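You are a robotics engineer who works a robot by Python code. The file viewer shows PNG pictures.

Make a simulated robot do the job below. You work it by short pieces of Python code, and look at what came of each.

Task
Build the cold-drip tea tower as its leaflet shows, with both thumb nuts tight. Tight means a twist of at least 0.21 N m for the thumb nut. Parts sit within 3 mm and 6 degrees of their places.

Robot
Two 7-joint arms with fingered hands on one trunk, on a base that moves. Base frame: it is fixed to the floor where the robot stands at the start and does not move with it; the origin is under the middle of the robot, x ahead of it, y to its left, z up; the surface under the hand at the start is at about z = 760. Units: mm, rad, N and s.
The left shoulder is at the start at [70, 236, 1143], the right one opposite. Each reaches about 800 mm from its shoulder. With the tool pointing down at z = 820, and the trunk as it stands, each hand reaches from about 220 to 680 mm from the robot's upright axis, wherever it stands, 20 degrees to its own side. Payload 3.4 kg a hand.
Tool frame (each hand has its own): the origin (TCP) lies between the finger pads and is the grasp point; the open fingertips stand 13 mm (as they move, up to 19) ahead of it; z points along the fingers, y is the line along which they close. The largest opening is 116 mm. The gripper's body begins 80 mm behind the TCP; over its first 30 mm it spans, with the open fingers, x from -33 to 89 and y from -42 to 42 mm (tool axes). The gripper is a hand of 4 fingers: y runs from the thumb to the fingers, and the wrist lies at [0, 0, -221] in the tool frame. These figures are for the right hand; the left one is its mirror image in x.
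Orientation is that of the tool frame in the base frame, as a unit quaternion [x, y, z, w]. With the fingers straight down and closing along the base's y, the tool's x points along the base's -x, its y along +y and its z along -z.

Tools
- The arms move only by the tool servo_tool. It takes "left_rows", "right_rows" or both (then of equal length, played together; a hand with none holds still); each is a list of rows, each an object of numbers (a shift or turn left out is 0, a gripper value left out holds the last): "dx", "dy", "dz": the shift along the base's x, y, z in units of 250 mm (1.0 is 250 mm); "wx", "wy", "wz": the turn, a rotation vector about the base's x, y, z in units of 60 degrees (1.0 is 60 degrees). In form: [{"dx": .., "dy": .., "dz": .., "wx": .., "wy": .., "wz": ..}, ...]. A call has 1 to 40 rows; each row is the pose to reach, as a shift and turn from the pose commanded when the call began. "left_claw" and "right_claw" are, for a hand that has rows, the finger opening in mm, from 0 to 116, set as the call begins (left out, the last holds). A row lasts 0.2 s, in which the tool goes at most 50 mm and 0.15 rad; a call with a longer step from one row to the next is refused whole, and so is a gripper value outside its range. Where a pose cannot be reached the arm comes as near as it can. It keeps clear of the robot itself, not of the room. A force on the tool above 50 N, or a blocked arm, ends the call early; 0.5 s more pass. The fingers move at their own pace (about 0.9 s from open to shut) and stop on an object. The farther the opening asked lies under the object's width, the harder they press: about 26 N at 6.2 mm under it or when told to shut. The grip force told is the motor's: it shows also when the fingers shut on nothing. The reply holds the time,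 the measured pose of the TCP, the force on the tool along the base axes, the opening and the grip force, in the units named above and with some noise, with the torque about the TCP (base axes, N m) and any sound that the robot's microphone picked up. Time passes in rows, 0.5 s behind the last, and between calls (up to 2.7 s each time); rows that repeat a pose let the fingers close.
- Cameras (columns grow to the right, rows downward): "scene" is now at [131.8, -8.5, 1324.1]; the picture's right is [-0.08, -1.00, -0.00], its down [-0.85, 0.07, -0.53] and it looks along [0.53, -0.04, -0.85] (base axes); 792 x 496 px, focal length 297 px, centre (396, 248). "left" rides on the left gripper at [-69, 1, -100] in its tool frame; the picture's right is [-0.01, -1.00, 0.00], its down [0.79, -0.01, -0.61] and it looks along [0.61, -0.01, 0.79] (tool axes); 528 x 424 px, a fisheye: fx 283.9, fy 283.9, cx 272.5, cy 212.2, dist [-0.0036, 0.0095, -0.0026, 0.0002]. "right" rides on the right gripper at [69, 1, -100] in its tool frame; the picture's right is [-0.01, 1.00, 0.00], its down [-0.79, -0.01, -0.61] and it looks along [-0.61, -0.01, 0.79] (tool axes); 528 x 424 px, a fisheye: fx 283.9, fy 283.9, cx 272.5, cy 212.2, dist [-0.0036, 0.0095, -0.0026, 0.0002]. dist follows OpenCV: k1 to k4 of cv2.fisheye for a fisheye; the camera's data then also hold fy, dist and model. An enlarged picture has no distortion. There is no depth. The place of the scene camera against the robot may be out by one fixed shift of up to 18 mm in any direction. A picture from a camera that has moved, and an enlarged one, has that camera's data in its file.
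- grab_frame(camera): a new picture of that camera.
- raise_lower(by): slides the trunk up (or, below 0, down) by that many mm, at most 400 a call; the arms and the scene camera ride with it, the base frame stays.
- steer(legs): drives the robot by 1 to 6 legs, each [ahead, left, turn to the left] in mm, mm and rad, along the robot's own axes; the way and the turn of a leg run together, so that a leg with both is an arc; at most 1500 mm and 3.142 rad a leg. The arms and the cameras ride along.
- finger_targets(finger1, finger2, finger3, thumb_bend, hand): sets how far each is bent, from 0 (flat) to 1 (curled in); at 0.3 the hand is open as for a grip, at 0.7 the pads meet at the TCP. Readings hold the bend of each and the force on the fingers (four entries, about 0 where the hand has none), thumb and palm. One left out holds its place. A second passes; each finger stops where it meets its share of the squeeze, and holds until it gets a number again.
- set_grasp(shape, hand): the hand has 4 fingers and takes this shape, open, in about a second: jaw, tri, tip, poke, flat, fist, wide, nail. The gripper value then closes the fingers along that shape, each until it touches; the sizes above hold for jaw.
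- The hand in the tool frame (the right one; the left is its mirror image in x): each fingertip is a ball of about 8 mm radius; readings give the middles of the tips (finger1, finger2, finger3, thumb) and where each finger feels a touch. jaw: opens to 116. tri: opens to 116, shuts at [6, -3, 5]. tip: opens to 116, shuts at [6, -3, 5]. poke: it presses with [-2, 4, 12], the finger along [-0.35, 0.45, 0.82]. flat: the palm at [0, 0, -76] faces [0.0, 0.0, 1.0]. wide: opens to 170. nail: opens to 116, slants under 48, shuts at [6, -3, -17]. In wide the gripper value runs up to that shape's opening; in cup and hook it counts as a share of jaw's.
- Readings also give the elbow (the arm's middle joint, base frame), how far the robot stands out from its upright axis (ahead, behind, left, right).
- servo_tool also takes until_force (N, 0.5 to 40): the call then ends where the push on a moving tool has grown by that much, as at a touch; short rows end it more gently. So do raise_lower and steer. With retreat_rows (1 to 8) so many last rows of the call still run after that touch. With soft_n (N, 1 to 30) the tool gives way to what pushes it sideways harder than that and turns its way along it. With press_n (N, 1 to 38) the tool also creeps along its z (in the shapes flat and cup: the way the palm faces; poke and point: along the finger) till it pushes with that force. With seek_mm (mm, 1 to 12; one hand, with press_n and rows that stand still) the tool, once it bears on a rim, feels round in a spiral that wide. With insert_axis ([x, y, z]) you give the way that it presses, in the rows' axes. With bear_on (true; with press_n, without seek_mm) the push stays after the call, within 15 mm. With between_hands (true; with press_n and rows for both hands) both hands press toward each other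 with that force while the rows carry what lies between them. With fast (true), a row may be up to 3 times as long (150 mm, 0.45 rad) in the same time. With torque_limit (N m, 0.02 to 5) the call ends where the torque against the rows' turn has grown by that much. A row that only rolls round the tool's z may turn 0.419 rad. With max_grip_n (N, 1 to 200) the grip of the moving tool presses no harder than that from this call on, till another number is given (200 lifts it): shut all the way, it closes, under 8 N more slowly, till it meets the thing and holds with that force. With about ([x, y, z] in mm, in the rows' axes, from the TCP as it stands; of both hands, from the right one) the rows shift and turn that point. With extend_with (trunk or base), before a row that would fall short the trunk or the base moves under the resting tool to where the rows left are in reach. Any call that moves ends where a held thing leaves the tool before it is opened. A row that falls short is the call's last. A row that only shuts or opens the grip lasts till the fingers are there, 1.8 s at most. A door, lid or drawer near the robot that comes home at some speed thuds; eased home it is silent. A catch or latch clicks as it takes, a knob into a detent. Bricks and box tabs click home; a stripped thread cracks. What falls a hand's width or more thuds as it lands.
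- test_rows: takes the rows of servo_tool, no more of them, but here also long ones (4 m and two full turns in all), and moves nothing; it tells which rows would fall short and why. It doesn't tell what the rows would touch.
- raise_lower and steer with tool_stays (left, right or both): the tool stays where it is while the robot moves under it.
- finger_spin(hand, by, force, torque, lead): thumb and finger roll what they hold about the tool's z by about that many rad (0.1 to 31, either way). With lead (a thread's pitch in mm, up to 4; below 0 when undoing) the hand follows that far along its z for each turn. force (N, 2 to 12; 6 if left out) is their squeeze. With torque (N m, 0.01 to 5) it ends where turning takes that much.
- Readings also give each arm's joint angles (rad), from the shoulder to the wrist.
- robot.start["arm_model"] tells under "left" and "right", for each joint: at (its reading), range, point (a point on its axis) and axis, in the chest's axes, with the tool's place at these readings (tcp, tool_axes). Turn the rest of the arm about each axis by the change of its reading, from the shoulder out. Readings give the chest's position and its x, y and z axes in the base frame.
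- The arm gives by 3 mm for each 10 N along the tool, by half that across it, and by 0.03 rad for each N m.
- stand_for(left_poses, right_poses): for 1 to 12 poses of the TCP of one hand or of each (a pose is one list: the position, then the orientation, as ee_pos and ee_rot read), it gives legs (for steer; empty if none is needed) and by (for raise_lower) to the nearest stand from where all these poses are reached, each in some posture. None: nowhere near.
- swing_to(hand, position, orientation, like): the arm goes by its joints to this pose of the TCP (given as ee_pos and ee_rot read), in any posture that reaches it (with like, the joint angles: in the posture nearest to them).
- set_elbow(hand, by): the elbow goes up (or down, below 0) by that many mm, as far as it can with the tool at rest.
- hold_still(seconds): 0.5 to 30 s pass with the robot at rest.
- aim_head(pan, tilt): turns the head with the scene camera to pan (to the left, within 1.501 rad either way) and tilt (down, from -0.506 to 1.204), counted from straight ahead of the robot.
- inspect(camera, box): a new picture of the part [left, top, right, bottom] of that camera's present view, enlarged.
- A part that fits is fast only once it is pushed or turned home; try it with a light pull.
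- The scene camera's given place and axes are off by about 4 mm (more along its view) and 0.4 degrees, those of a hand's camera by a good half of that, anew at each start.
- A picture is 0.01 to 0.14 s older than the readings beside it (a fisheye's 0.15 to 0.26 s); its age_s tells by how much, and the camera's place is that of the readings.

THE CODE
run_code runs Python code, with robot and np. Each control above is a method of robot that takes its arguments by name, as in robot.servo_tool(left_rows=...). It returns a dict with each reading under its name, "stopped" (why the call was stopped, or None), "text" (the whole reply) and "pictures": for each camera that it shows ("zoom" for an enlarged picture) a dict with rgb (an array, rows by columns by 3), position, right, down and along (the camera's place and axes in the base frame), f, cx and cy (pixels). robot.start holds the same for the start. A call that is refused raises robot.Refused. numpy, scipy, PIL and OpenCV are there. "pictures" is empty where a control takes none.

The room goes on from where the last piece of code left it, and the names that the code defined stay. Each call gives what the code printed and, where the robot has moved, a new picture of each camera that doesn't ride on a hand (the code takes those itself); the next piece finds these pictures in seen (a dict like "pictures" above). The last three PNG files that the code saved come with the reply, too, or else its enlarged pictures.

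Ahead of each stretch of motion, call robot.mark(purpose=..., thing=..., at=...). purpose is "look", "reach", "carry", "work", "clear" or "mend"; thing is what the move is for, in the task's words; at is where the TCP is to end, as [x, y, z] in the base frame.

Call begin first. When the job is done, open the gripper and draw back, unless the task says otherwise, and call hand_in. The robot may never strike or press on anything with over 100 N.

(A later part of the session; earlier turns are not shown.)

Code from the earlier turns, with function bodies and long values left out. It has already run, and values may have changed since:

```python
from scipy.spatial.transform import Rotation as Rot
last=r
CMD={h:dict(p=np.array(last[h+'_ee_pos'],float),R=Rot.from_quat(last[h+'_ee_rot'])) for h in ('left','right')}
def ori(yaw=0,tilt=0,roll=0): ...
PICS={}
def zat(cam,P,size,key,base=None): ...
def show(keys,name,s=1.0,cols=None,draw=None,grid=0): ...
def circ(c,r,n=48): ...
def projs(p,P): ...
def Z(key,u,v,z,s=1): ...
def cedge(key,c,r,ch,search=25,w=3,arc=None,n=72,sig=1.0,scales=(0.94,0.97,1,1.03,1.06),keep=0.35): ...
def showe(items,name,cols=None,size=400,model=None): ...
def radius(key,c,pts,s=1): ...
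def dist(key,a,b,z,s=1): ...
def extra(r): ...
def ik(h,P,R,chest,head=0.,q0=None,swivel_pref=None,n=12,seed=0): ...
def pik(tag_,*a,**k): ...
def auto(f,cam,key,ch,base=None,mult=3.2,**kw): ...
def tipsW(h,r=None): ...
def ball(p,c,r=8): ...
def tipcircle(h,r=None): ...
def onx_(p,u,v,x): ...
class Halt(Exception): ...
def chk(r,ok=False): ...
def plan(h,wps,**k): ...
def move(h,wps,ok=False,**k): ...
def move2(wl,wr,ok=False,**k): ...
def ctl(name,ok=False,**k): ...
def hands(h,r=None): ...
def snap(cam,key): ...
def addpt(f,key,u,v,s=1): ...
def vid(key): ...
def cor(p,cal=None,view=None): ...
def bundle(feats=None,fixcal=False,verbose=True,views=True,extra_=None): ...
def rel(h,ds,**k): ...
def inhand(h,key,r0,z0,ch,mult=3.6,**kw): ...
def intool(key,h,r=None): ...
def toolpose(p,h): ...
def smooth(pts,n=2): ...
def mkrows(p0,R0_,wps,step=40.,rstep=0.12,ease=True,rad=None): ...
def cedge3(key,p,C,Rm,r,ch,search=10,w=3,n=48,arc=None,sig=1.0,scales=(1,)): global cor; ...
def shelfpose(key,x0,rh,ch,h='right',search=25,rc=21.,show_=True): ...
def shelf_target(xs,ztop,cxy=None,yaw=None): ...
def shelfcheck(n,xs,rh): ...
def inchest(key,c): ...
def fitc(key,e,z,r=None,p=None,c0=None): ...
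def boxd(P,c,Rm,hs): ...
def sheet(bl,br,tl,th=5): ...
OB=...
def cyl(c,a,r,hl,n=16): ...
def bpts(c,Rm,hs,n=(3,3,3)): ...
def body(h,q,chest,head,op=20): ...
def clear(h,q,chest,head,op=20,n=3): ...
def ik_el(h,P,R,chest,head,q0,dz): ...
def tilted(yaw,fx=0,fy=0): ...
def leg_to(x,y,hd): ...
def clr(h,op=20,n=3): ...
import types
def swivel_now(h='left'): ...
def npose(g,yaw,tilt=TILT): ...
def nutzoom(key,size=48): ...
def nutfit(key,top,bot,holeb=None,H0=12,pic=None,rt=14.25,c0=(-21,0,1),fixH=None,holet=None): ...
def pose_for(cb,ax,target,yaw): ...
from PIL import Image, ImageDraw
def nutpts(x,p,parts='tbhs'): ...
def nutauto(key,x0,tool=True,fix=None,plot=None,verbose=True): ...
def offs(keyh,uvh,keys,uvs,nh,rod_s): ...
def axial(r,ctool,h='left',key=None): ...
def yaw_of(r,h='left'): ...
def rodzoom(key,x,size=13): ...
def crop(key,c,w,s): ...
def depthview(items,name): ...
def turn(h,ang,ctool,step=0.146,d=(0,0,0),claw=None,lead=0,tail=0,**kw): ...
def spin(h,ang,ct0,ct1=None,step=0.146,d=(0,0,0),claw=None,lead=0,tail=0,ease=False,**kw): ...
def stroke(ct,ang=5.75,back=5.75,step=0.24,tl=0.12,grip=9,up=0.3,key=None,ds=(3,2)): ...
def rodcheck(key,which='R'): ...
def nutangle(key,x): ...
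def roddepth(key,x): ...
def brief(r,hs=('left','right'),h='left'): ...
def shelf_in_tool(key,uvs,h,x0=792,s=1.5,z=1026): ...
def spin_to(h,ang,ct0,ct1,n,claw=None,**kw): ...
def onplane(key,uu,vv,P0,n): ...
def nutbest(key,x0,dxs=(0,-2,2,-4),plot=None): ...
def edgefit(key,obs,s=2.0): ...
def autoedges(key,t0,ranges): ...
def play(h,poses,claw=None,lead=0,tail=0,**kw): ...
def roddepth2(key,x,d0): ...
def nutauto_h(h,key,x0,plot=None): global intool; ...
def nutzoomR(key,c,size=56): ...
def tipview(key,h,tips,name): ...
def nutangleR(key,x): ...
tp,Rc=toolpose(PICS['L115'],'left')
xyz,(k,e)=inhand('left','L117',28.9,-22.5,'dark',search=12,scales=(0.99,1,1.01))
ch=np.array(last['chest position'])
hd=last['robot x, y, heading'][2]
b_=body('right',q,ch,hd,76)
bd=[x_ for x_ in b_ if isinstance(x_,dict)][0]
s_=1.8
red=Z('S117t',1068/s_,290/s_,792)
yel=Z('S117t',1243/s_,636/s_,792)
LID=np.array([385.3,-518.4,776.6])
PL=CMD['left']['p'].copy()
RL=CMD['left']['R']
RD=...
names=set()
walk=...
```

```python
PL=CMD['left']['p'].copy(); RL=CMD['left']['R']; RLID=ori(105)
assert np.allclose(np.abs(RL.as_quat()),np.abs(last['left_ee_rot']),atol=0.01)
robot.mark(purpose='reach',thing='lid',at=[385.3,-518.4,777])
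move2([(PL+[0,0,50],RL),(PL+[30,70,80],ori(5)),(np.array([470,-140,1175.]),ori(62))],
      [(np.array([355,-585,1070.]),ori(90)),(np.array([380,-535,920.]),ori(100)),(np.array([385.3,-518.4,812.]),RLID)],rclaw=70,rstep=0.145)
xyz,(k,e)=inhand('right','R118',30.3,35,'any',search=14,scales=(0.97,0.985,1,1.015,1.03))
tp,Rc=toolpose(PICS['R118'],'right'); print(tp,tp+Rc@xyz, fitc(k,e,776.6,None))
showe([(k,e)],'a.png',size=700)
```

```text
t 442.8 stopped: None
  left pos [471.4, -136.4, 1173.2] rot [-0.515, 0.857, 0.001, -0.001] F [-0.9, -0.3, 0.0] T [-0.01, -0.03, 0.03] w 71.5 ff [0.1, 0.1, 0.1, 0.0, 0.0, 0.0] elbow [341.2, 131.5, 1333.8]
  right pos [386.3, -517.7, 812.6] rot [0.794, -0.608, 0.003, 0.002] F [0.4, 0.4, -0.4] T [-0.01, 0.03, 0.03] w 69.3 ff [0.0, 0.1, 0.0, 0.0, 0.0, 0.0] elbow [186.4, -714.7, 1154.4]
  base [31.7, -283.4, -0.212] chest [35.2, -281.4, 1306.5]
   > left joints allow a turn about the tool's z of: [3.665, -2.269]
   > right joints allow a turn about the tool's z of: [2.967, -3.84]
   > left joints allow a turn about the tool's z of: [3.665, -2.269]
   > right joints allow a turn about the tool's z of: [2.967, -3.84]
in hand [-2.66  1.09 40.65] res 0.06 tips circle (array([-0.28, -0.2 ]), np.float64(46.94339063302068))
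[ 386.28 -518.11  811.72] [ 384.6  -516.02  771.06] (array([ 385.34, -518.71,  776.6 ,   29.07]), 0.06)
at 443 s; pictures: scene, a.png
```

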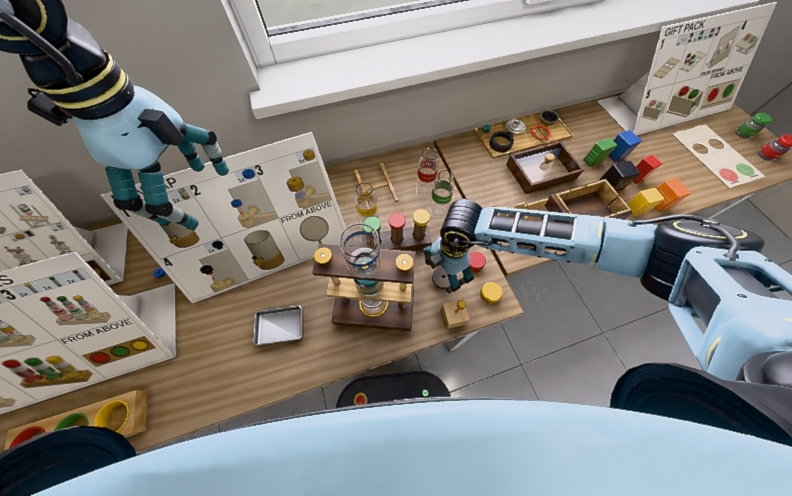

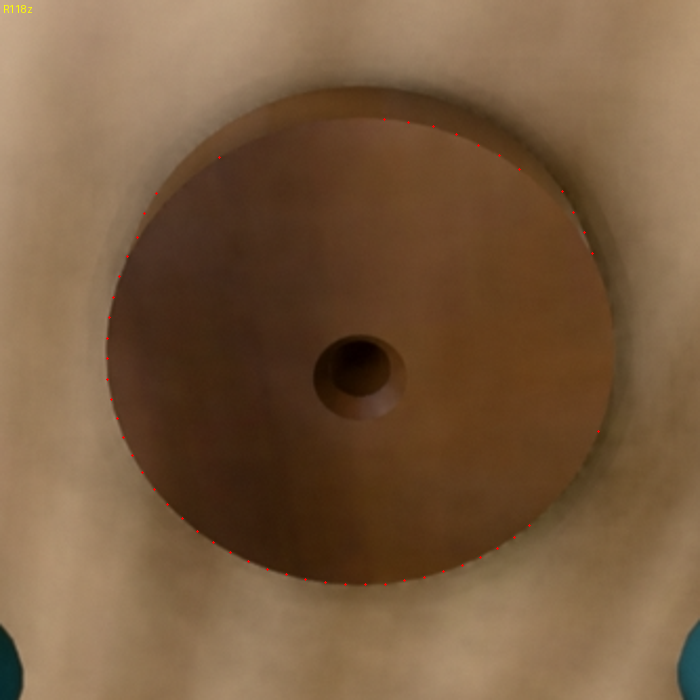

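```python
import inspect as _ins
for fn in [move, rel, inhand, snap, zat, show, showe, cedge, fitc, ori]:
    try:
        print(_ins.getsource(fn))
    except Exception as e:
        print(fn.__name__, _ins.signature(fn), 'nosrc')
print(last.keys())
print(CMD['right'][0], CMD['right'][1].as_quat())
snap('right','r119'); snap('scene','s119'); snap('left','l119')
show(['r119','s119','l119'],'a.png',1)
```

```text
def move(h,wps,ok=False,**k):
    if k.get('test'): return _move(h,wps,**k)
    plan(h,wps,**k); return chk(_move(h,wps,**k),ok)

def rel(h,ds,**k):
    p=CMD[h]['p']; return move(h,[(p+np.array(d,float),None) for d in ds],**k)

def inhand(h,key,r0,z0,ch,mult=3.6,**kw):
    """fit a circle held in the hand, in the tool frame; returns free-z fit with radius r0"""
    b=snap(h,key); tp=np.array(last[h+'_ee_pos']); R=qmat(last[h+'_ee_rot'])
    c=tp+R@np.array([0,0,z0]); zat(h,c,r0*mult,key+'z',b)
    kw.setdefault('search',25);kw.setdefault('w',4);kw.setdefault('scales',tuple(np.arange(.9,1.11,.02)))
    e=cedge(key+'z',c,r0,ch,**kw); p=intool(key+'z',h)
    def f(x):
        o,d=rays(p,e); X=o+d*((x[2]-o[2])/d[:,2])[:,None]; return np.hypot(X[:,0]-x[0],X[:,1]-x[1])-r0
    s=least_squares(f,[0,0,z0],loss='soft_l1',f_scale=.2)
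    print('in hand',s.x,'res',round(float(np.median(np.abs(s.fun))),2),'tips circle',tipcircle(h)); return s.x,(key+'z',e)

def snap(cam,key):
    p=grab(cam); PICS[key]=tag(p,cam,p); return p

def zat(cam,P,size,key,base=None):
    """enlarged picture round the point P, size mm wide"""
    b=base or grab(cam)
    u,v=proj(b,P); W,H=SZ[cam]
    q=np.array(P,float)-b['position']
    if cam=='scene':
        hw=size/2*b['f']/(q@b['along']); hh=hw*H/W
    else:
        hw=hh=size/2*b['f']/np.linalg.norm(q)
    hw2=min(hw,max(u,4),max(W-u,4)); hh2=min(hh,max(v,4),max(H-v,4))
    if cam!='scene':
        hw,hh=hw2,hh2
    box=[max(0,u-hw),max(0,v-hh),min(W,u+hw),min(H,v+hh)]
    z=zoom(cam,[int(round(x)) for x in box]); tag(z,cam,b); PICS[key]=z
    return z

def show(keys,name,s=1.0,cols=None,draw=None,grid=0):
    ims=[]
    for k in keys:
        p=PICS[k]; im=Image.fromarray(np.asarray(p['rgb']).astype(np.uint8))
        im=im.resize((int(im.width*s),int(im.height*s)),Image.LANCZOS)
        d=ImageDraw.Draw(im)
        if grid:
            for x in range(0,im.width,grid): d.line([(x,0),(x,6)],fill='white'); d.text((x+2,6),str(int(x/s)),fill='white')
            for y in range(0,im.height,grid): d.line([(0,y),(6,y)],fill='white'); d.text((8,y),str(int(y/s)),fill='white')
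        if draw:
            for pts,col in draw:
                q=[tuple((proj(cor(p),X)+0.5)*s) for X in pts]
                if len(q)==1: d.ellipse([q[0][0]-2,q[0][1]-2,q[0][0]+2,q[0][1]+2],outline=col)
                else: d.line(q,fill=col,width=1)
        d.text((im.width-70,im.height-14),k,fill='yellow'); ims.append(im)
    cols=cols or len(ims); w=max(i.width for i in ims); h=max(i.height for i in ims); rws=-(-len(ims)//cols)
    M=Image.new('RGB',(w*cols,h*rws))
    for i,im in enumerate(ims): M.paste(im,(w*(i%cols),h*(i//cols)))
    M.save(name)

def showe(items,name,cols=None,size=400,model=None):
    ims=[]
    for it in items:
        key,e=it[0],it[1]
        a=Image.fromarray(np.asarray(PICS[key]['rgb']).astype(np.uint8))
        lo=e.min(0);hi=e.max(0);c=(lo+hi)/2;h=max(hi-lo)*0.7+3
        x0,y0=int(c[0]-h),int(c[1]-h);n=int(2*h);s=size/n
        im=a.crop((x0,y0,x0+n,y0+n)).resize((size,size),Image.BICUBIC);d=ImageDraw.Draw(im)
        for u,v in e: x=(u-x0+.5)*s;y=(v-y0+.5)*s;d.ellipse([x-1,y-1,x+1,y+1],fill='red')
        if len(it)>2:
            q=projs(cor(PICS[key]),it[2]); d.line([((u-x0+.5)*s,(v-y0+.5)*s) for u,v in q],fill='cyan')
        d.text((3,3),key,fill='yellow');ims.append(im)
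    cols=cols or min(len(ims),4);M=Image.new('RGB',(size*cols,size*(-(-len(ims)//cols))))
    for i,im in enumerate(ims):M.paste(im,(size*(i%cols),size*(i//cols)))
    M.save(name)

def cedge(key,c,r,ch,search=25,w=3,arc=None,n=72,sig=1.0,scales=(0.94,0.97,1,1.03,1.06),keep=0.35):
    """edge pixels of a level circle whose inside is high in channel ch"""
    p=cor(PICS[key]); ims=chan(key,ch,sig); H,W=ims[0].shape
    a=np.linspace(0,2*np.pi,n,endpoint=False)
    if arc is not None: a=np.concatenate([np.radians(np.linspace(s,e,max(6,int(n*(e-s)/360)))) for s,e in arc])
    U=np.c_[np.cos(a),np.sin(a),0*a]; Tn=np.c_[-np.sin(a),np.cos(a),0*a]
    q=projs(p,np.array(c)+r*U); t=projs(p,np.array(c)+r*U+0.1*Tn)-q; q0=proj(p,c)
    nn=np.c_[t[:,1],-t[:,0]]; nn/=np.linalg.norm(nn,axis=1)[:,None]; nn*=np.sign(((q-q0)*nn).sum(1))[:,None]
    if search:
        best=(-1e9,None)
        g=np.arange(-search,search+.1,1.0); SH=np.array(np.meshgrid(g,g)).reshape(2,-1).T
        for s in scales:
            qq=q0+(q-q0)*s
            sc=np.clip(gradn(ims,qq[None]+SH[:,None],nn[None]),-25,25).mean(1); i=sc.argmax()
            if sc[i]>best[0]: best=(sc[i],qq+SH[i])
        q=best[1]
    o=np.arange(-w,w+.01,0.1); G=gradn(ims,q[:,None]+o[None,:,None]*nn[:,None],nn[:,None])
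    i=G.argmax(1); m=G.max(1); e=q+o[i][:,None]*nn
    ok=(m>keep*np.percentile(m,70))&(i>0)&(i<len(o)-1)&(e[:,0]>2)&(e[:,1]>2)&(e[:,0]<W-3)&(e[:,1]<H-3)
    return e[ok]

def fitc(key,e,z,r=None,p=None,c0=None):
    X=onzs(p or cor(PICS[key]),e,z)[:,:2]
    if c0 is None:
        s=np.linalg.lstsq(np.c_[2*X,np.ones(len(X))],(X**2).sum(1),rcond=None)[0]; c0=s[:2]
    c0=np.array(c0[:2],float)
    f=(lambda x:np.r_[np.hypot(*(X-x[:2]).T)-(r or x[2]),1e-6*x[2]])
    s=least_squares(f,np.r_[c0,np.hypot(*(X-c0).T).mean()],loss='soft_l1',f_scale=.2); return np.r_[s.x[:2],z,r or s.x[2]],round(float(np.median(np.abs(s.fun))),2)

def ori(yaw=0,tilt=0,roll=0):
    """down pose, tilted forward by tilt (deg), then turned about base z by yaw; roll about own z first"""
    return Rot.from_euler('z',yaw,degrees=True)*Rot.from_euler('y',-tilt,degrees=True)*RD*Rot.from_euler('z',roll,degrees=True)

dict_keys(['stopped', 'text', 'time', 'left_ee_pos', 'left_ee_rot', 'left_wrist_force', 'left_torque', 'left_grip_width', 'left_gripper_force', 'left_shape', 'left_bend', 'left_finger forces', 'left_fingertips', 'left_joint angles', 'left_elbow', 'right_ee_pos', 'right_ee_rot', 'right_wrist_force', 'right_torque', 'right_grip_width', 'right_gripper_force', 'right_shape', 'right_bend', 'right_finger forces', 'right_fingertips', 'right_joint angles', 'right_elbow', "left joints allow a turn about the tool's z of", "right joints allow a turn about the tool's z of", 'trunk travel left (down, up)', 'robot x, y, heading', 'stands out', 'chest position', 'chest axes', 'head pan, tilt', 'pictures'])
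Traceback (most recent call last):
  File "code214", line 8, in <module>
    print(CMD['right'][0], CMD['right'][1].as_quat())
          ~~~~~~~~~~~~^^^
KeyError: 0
at 443 s; pictures: none, as the robot has not moved
```

```python
print(CMD['right'])
snap('right','r119'); snap('scene','s119'); snap('left','l119')
show(['r119','l119'],'a.png',1.4,draw=[(circ((385.3,-518.7,776.6),29.1),'lime')]); show(['s119'],'b.png',1.8)
print(last['right_ee_pos'],last['right_fingertips'])
```

```text
{'p': array([ 385.3, -518.4,  812. ]), 'R': Rotation.from_matrix(array([[ 0.26, -0.97,  0.  ],
                            [-0.97, -0.26,  0.  ],
                            [-0.  ,  0.  , -1.  ]]))}
[386.3, -517.7, 812.6] [[19.2, 42.5, 5.1], [-18.9, 42.9, 5.7], [-19.1, -43.2, 5.0], [18.8, -43.1, 3.5]]
at 443 s; pictures: a.png, b.png
```

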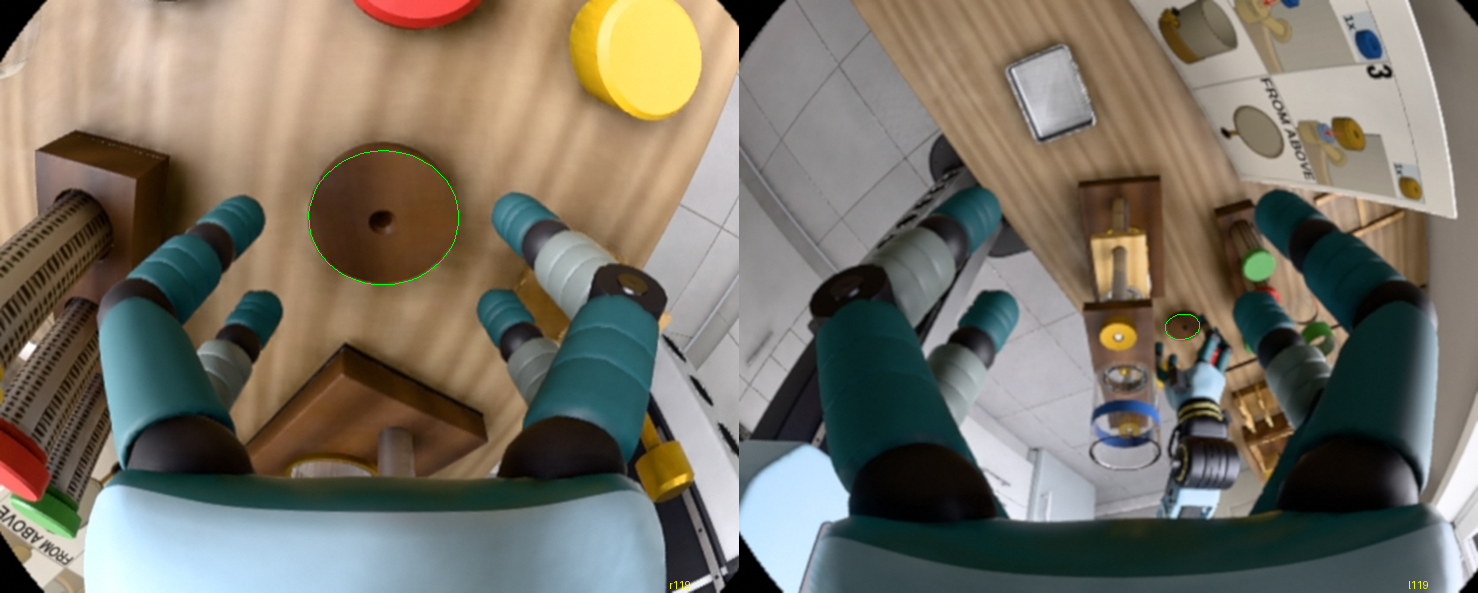

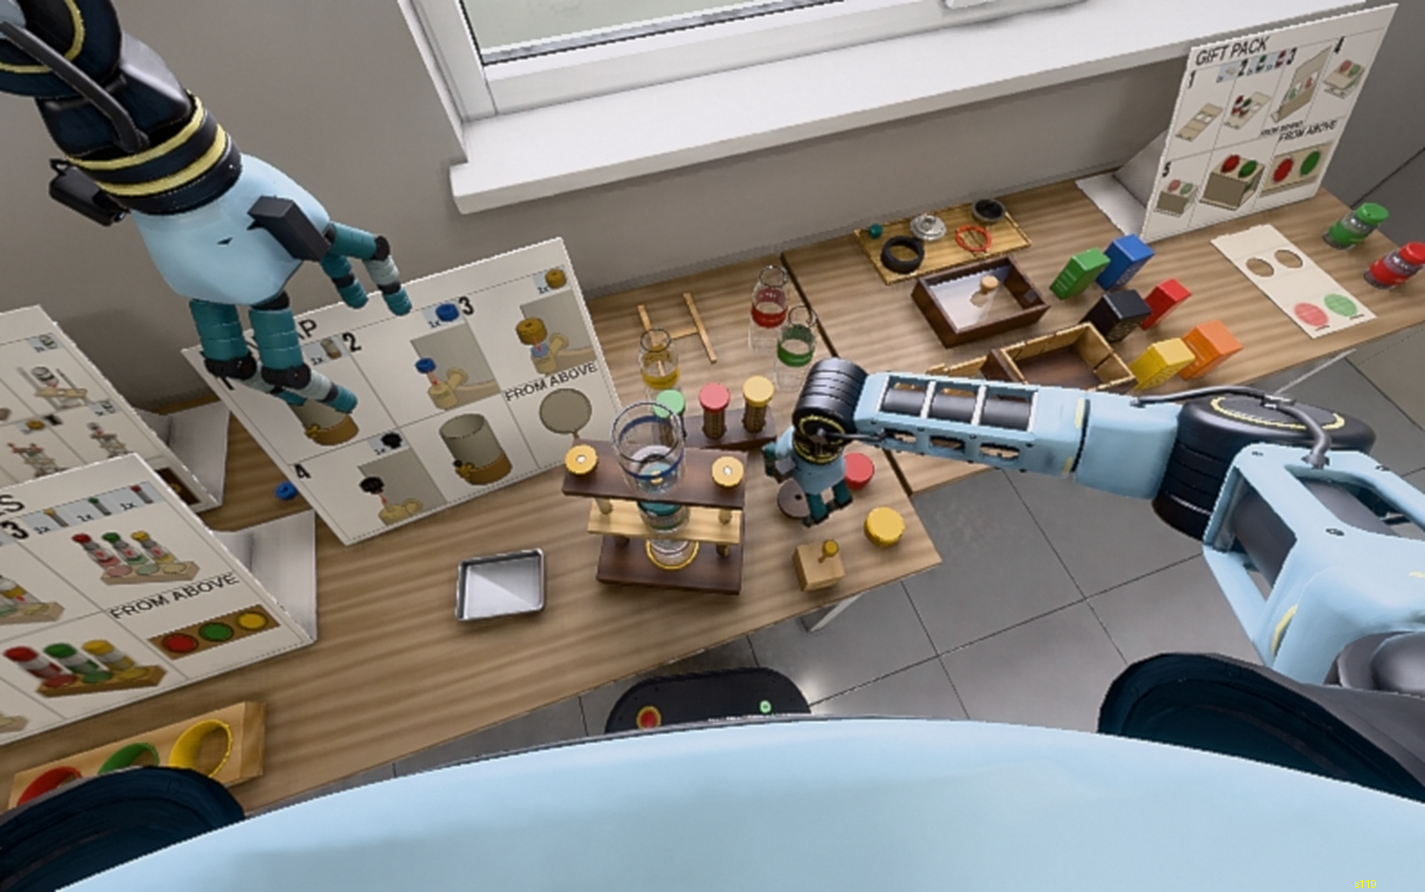

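```python
robot.mark(purpose="reach",thing="brown lid",at=[385.3,-518.7,777.6])
r=rel('right',[(-1,-0.6,-14),(-1,-0.6,-34)],step=12,until_force=4,ok=True)
x,e=inhand('right','r120',29.1,1,'any')
showe([e],'a.png',size=700); show(['r120'],'b.png',1.6)
print(last['right_ee_pos'],last['right_fingertips'],last['right_finger forces'])
```

```text
t 444.8 stopped: None
  right pos [385.7, -518.5, 778.1] rot [0.794, -0.608, 0.003, 0.002] F [-0.2, 0.0, 0.4] T [0.03, 0.0, -0.01] w 69.3 ff [0.0, 0.0, 0.0, 0.1, 0.0, 0.0] elbow [184.5, -700.3, 1140.5]
  base [31.7, -283.4, -0.212] chest [35.2, -281.3, 1306.5]
   > right joints allow a turn about the tool's z of: [2.967, -3.84]
   > right joints allow a turn about the tool's z of: [2.967, -3.84]
in hand [-0.46 -0.05  1.42] res 0.04 tips circle (array([-0.28, -0.2 ]), np.float64(46.94339063302068))
[385.7, -518.5, 778.1] [[19.2, 42.5, 5.1], [-18.9, 42.9, 5.7], [-19.1, -43.2, 5.0], [18.8, -43.1, 3.5]] [0.0, 0.0, 0.0, 0.1, 0.0, 0.0]
at 445 s; pictures: scene, a.png, b.png
```

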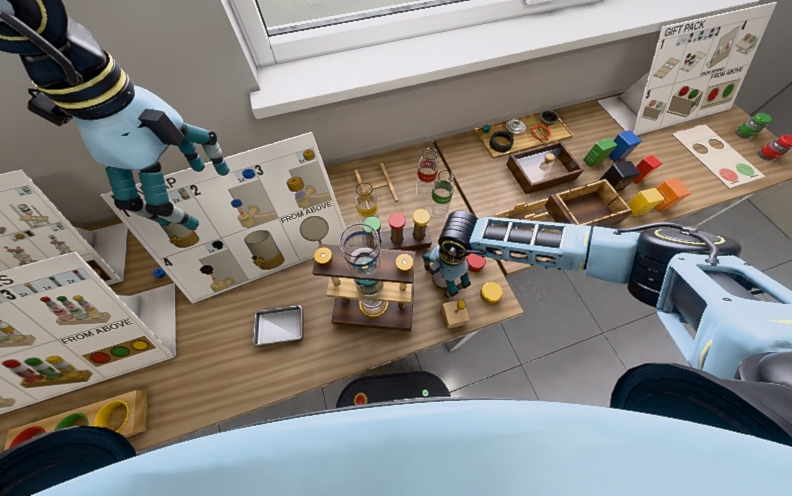

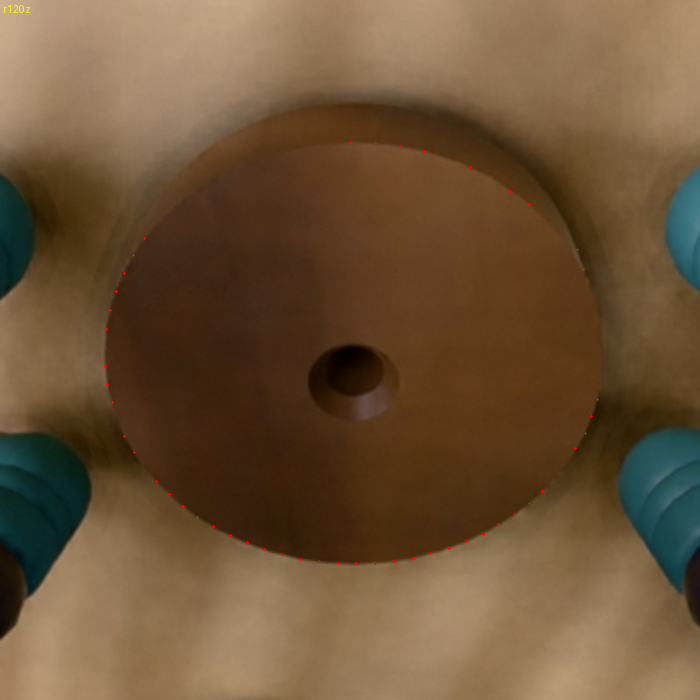

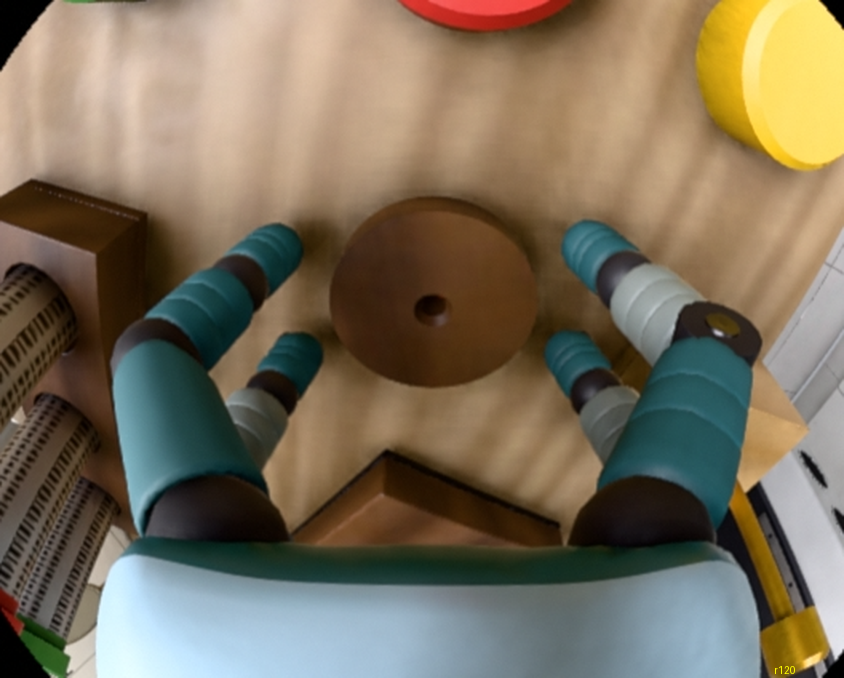

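```python
p=intool('r120z','right')
im=Image.fromarray(np.asarray(PICS['r120z']['rgb']).astype(np.uint8)); s=1000/im.width; im=im.resize((1000,int(im.height*s)),Image.BICUBIC); d=ImageDraw.Draw(im)
for dz,col in [(0,'lime'),(8,'cyan'),(11,'yellow'),(14,'red')]:
    q=projs(p,circ((-0.46,-0.05,1.42+dz),29.1)); d.line([((a+.5)*s,(b+.5)*s) for a,b in q],fill=col)
im.crop((150,100,850,500)).resize((1400,800),Image.BICUBIC).save('a.png')
```

```text
at 445 s; pictures: a.png
```

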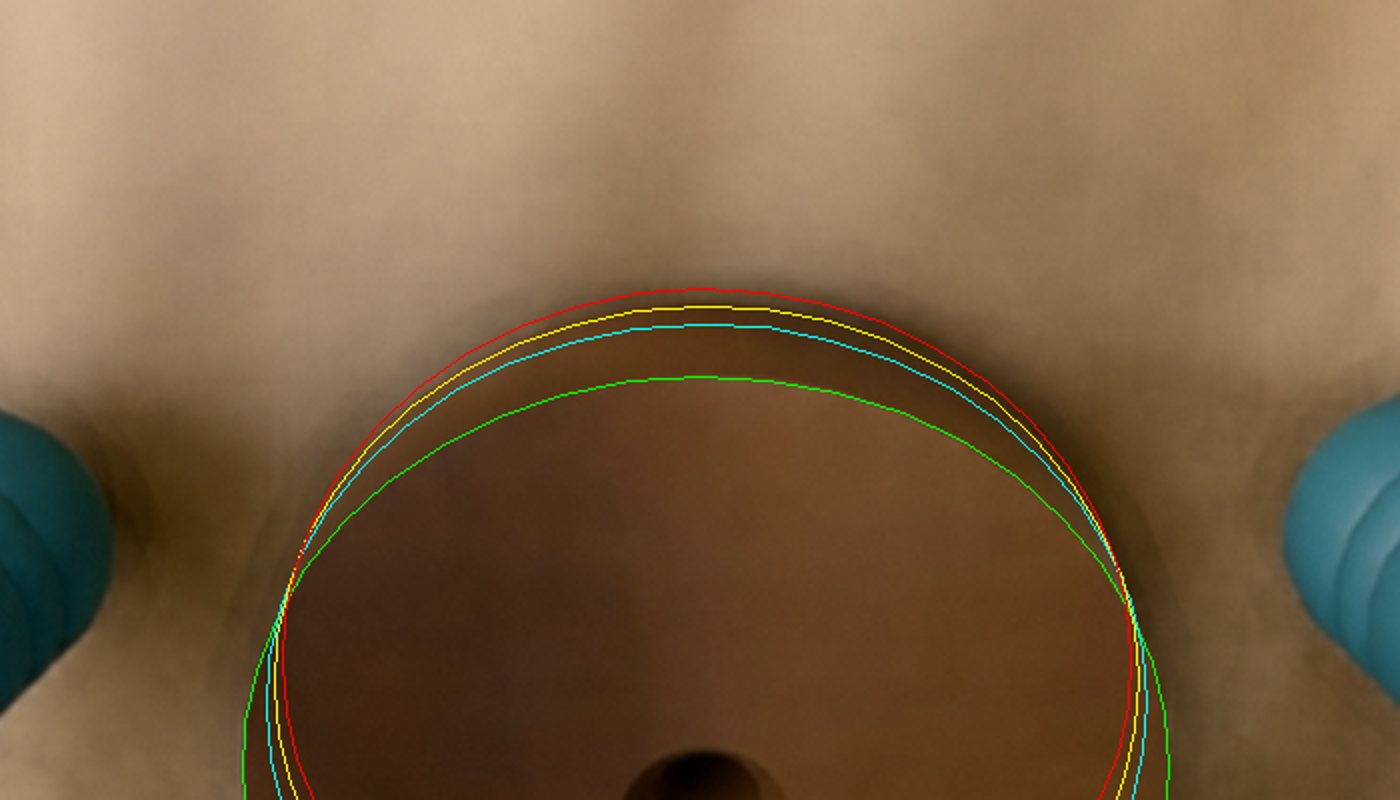

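```python
P=CMD['right']['p'].copy(); R=CMD['right']['R']
r=play('right',[(P+[0,0,-1.0],R)],claw=30,tail=5,max_grip_n=8)
print(r['stopped'],last['right_ee_pos'],last['right_grip_width'],last['right_fingertips'],last['right_finger forces'],last['right_wrist_force'])
x,e=inhand('right','r121',29.1,1,'any')
showe([e],'a.png',size=700)
```

```text
None [385.1, -517.8, 778.2] 40.2 [[19.5, 26.5, 4.2], [-18.9, 27.8, 3.8], [-19.3, -24.9, 4.4], [19.3, -28.0, 3.3]] [4.1, 7.7, 3.4, 0.0, 7.5, 0.0] [-0.6, -0.4, 0.3]
in hand [-1.54  0.07 -0.95] res 0.06 tips circle (array([0.78, 0.28]), np.float64(33.02479256690618))
at 446 s; pictures: scene, a.png
```

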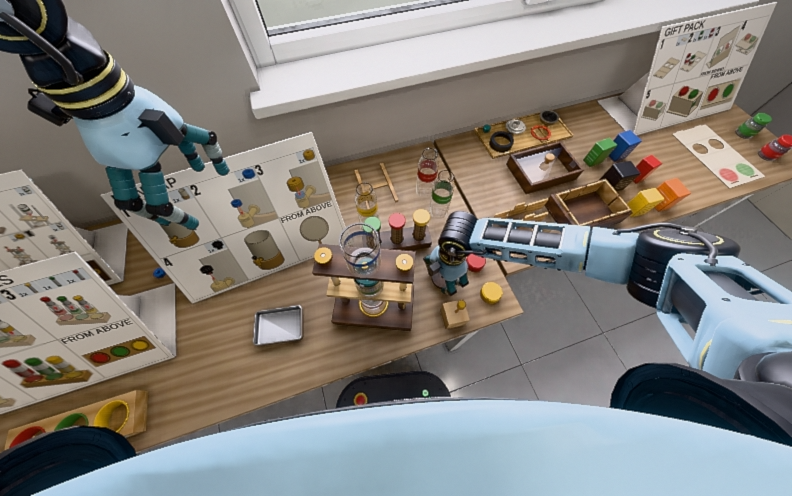

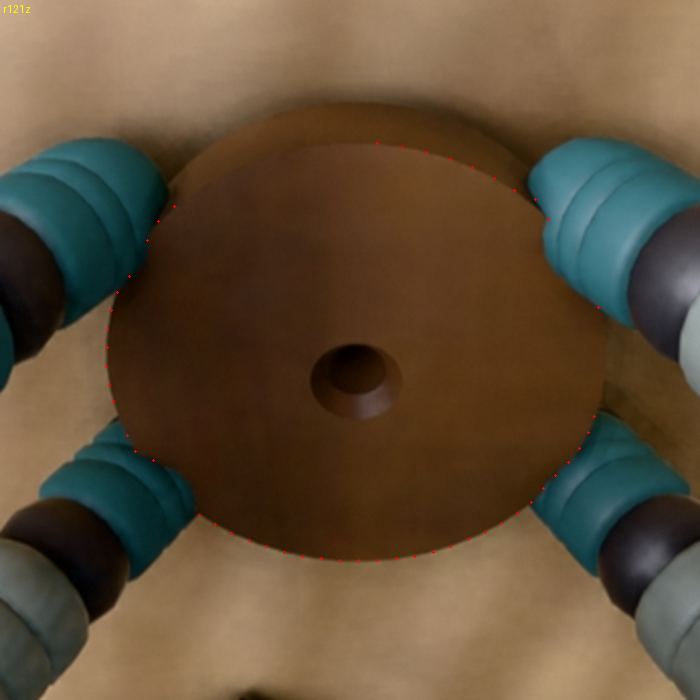

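```python
robot.mark(purpose="carry",thing="brown lid",at=[370,-330.5,1114])
r=rel('right',[(0,0,16)],step=8)
x,e=inhand('right','r122',29.1,0,'any')
print(last['right_fingertips'],last['right_finger forces'])
zat('scene',(385,-518,790),120,'s122z')
showe([e],'a.png',size=700); show(['s122z'],'b.png',1.2)
```

```text
t 447.2 stopped: None
  right pos [385.0, -517.7, 793.1] rot [0.794, -0.608, 0.003, 0.001] F [-0.3, 0.5, 0.1] T [-0.02, 0.01, 0.02] w 40.3 ff [3.7, 7.9, 3.8, 0.1, 7.7, 0.0] elbow [184.0, -707.6, 1148.7]
  base [31.7, -283.4, -0.212] chest [35.3, -281.4, 1306.5]
   > right joints allow a turn about the tool's z of: [2.967, -3.84]
   > right joints allow a turn about the tool's z of: [2.967, -3.84]
in hand [-1.63 -0.05 -0.89] res 0.08 tips circle (array([ 0.01, -0.25]), np.float64(32.62725592235548))
[[18.9, 24.8, 2.7], [-18.9, 27.8, 3.8], [-19.6, -24.8, 3.8], [19.3, -28.0, 3.3]] [3.7, 7.9, 3.8, 0.1, 7.7, 0.0]
at 447 s; pictures: scene, a.png, b.png
```

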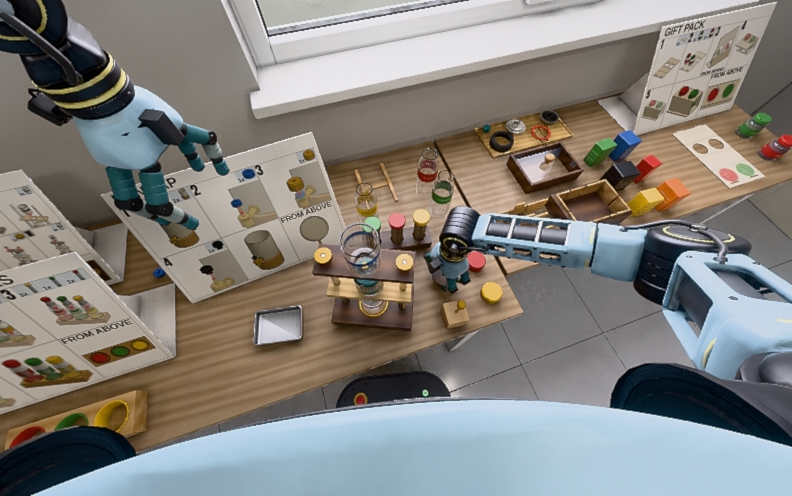

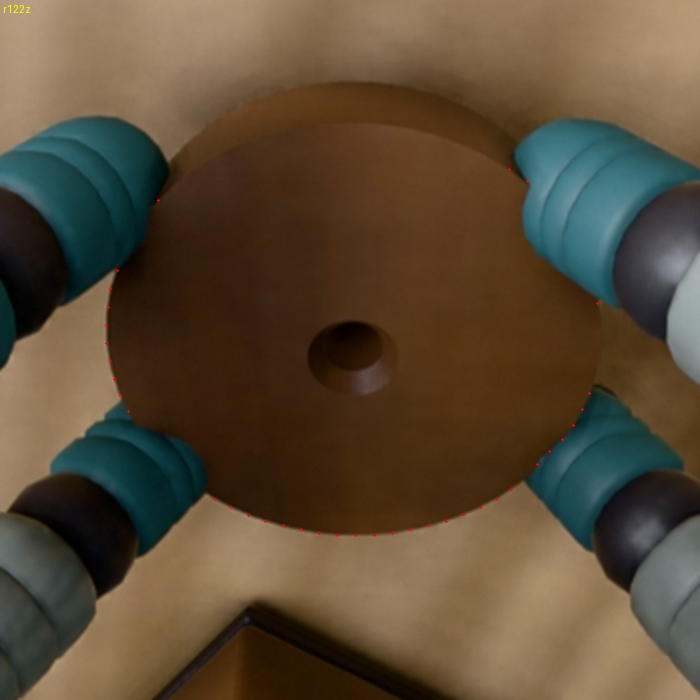

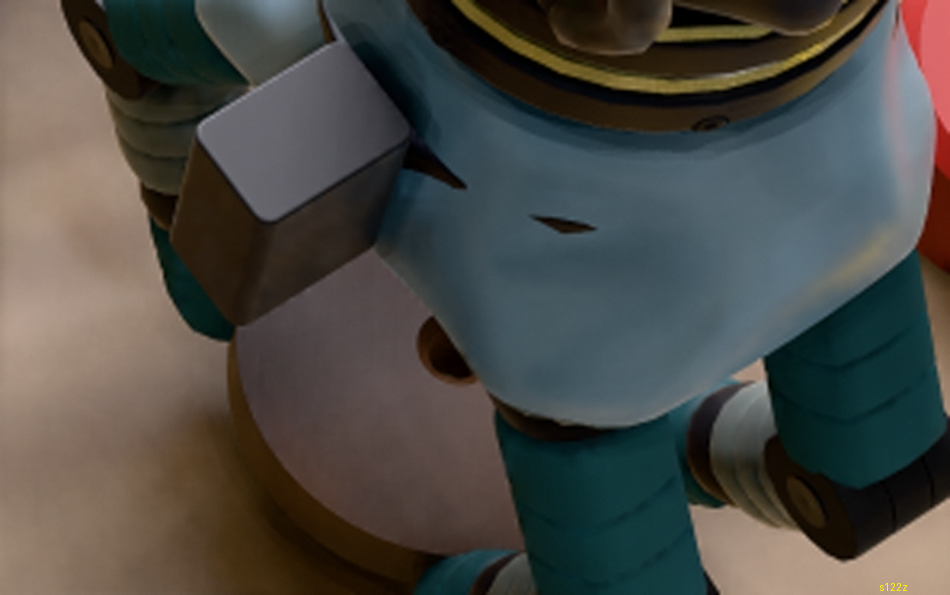

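```python
RL2=ori(150)
wps=[(np.array([385,-519,900.]),ori(105)),(np.array([385,-515,1060.]),ori(118)),(np.array([380,-470,1140.]),ori(132)),(np.array([373,-390,1165.]),ori(145)),(np.array([370,-330.5,1158.]),RL2)]
r=move('right',wps,test=True,step=35)
```

```text
every row is in reach
right fingertips at the last pose, as now bent (base frame): [[375.0, -361.0, 1155.0], [340.0, -345.0, 1154.0], [367.0, -299.0, 1154.0], [402.0, -315.0, 1154.0]]
at 447 s; pictures: scene
```

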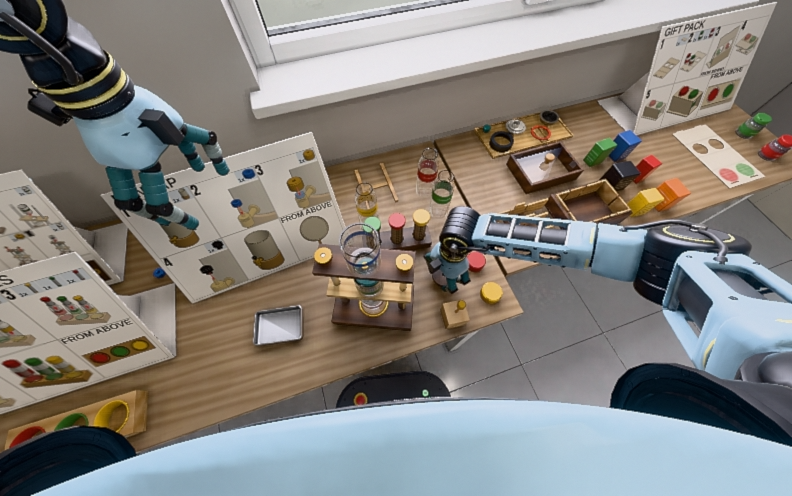

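```python
zat('scene',(370,-330.5,1105),110,'s123z'); zat('left',(372.5,-330.5,1108),110,'l123z')
r=move('right',wps,step=35)
print(last['right_fingertips'],last['right_finger forces'])
x,e=inhand('right','r124',29.1,0,'any')
zat('scene',(370,-330.5,1125),150,'s124z'); zat('left',(372.5,-330.5,1128),130,'l124z')
show(['s123z','l123z'],'a.png',1,draw=[(circ((370,-330.5,1105.5),28.9),'lime')]); show(['s124z','l124z'],'b.png',1,draw=[(circ((370,-330.5,1105.5),28.9),'lime')]); show(['r124'],'c.png',2,draw=[(circ((371.7,-330.5,1105.5),28.9),'lime')])
```

```text
t 451.9 stopped: None
  right pos [372.0, -328.3, 1157.8] rot [0.966, -0.258, 0.0, 0.0] F [0.5, -0.2, -0.5] T [0.03, -0.04, 0.0] w 39.9 ff [3.7, 7.9, 4.1, 0.1, 8.5, 0.1] elbow [306.7, -623.2, 1335.6]
  base [31.7, -283.4, -0.212] chest [35.0, -280.5, 1300.2]
   > right joints allow a turn about the tool's z of: [2.618, -3.316]
   > right joints allow a turn about the tool's z of: [2.618, -3.316]
[[19.7, 25.1, 3.5], [-18.9, 27.8, 3.8], [-19.6, -24.8, 3.8], [19.3, -28.0, 3.3]] [3.7, 7.9, 4.1, 0.1, 8.5, 0.1]
in hand [-1.38  0.23 -0.95] res 0.09 tips circle (array([ 0.3 , -0.04]), np.float64(32.80210062506365))
at 452 s; pictures: scene, a.png, b.png, c.png
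```

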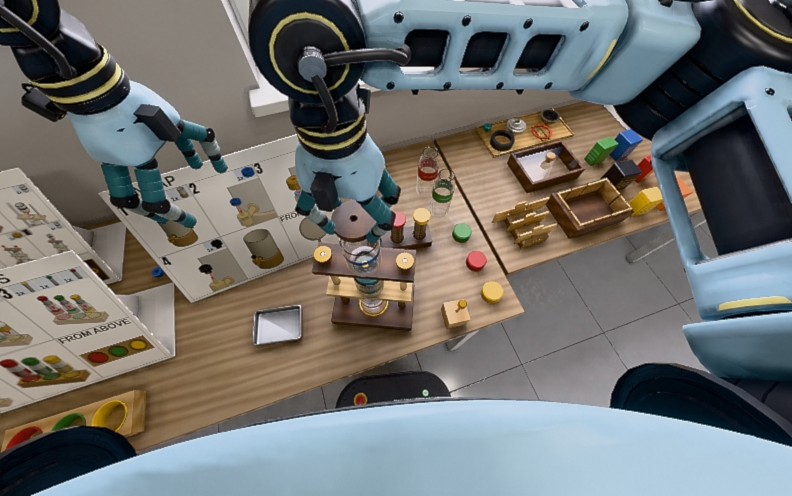

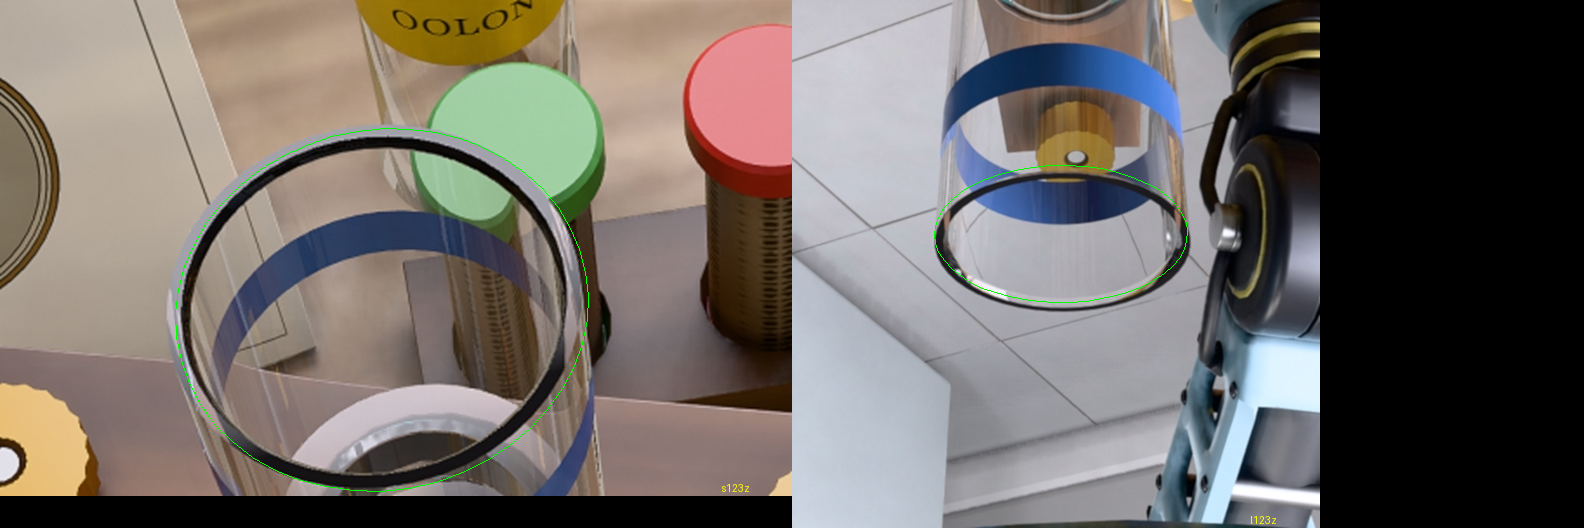

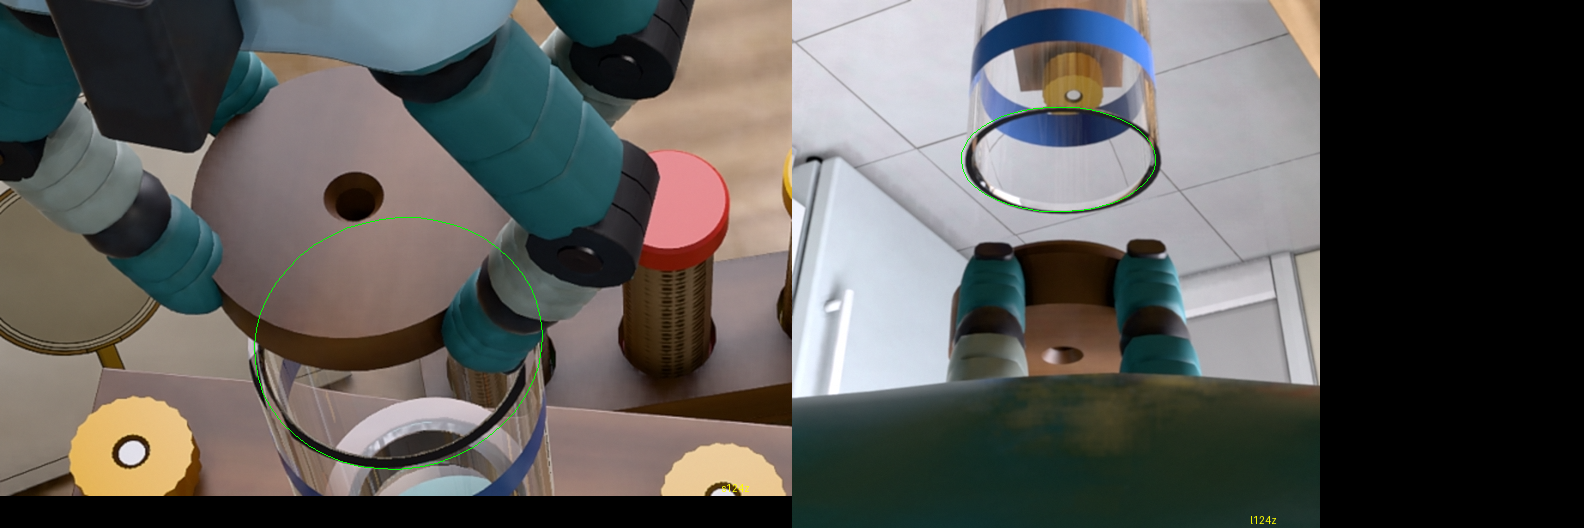

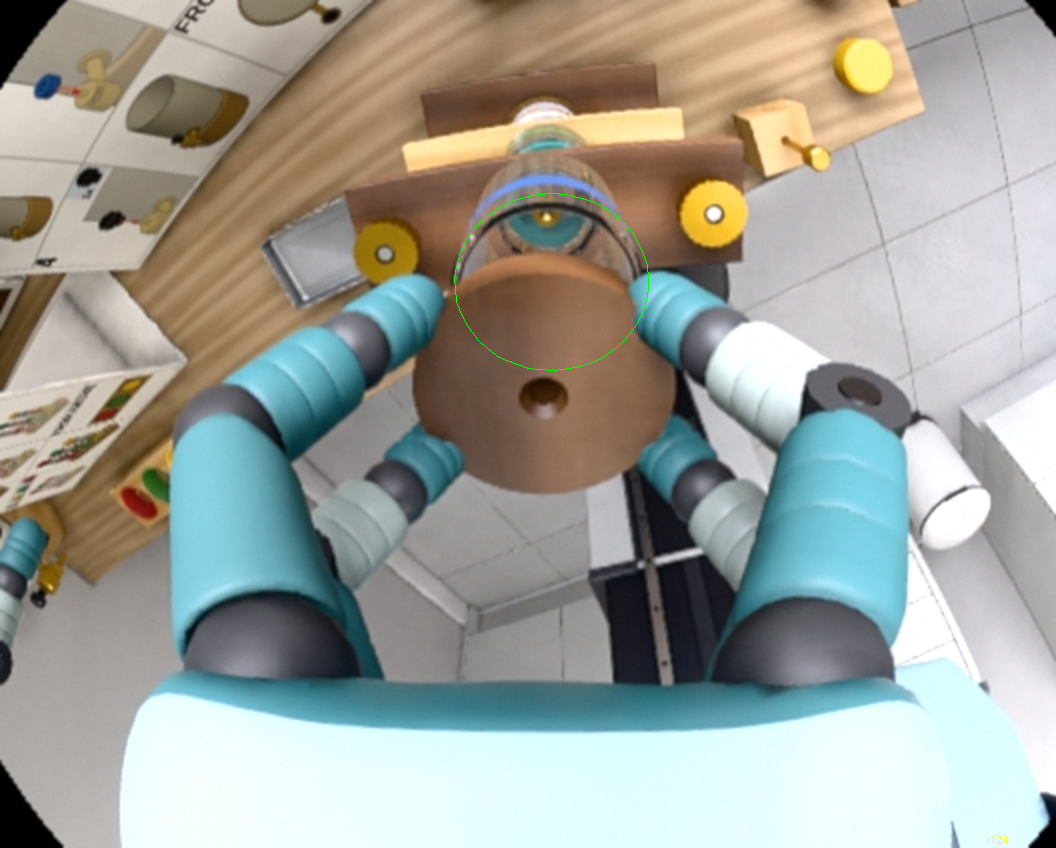

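```python
zat('scene',(371,-329,1158),70,'s125a'); zat('scene',(370,-330,1105),80,'s125b'); zat('left',(372.5,-330,1150),85,'l125a'); zat('left',(372.5,-330,1108),85,'l125b'); zat('right',(371,-329,1105),90,'r125b')
show(['s125a','s125b'],'a.png',1,grid=50); show(['l125a','l125b'],'b.png',1.5,grid=75); show(['r125b'],'c.png',2,grid=100)
```

```text
at 452 s; pictures: a.png, b.png, c.png
```

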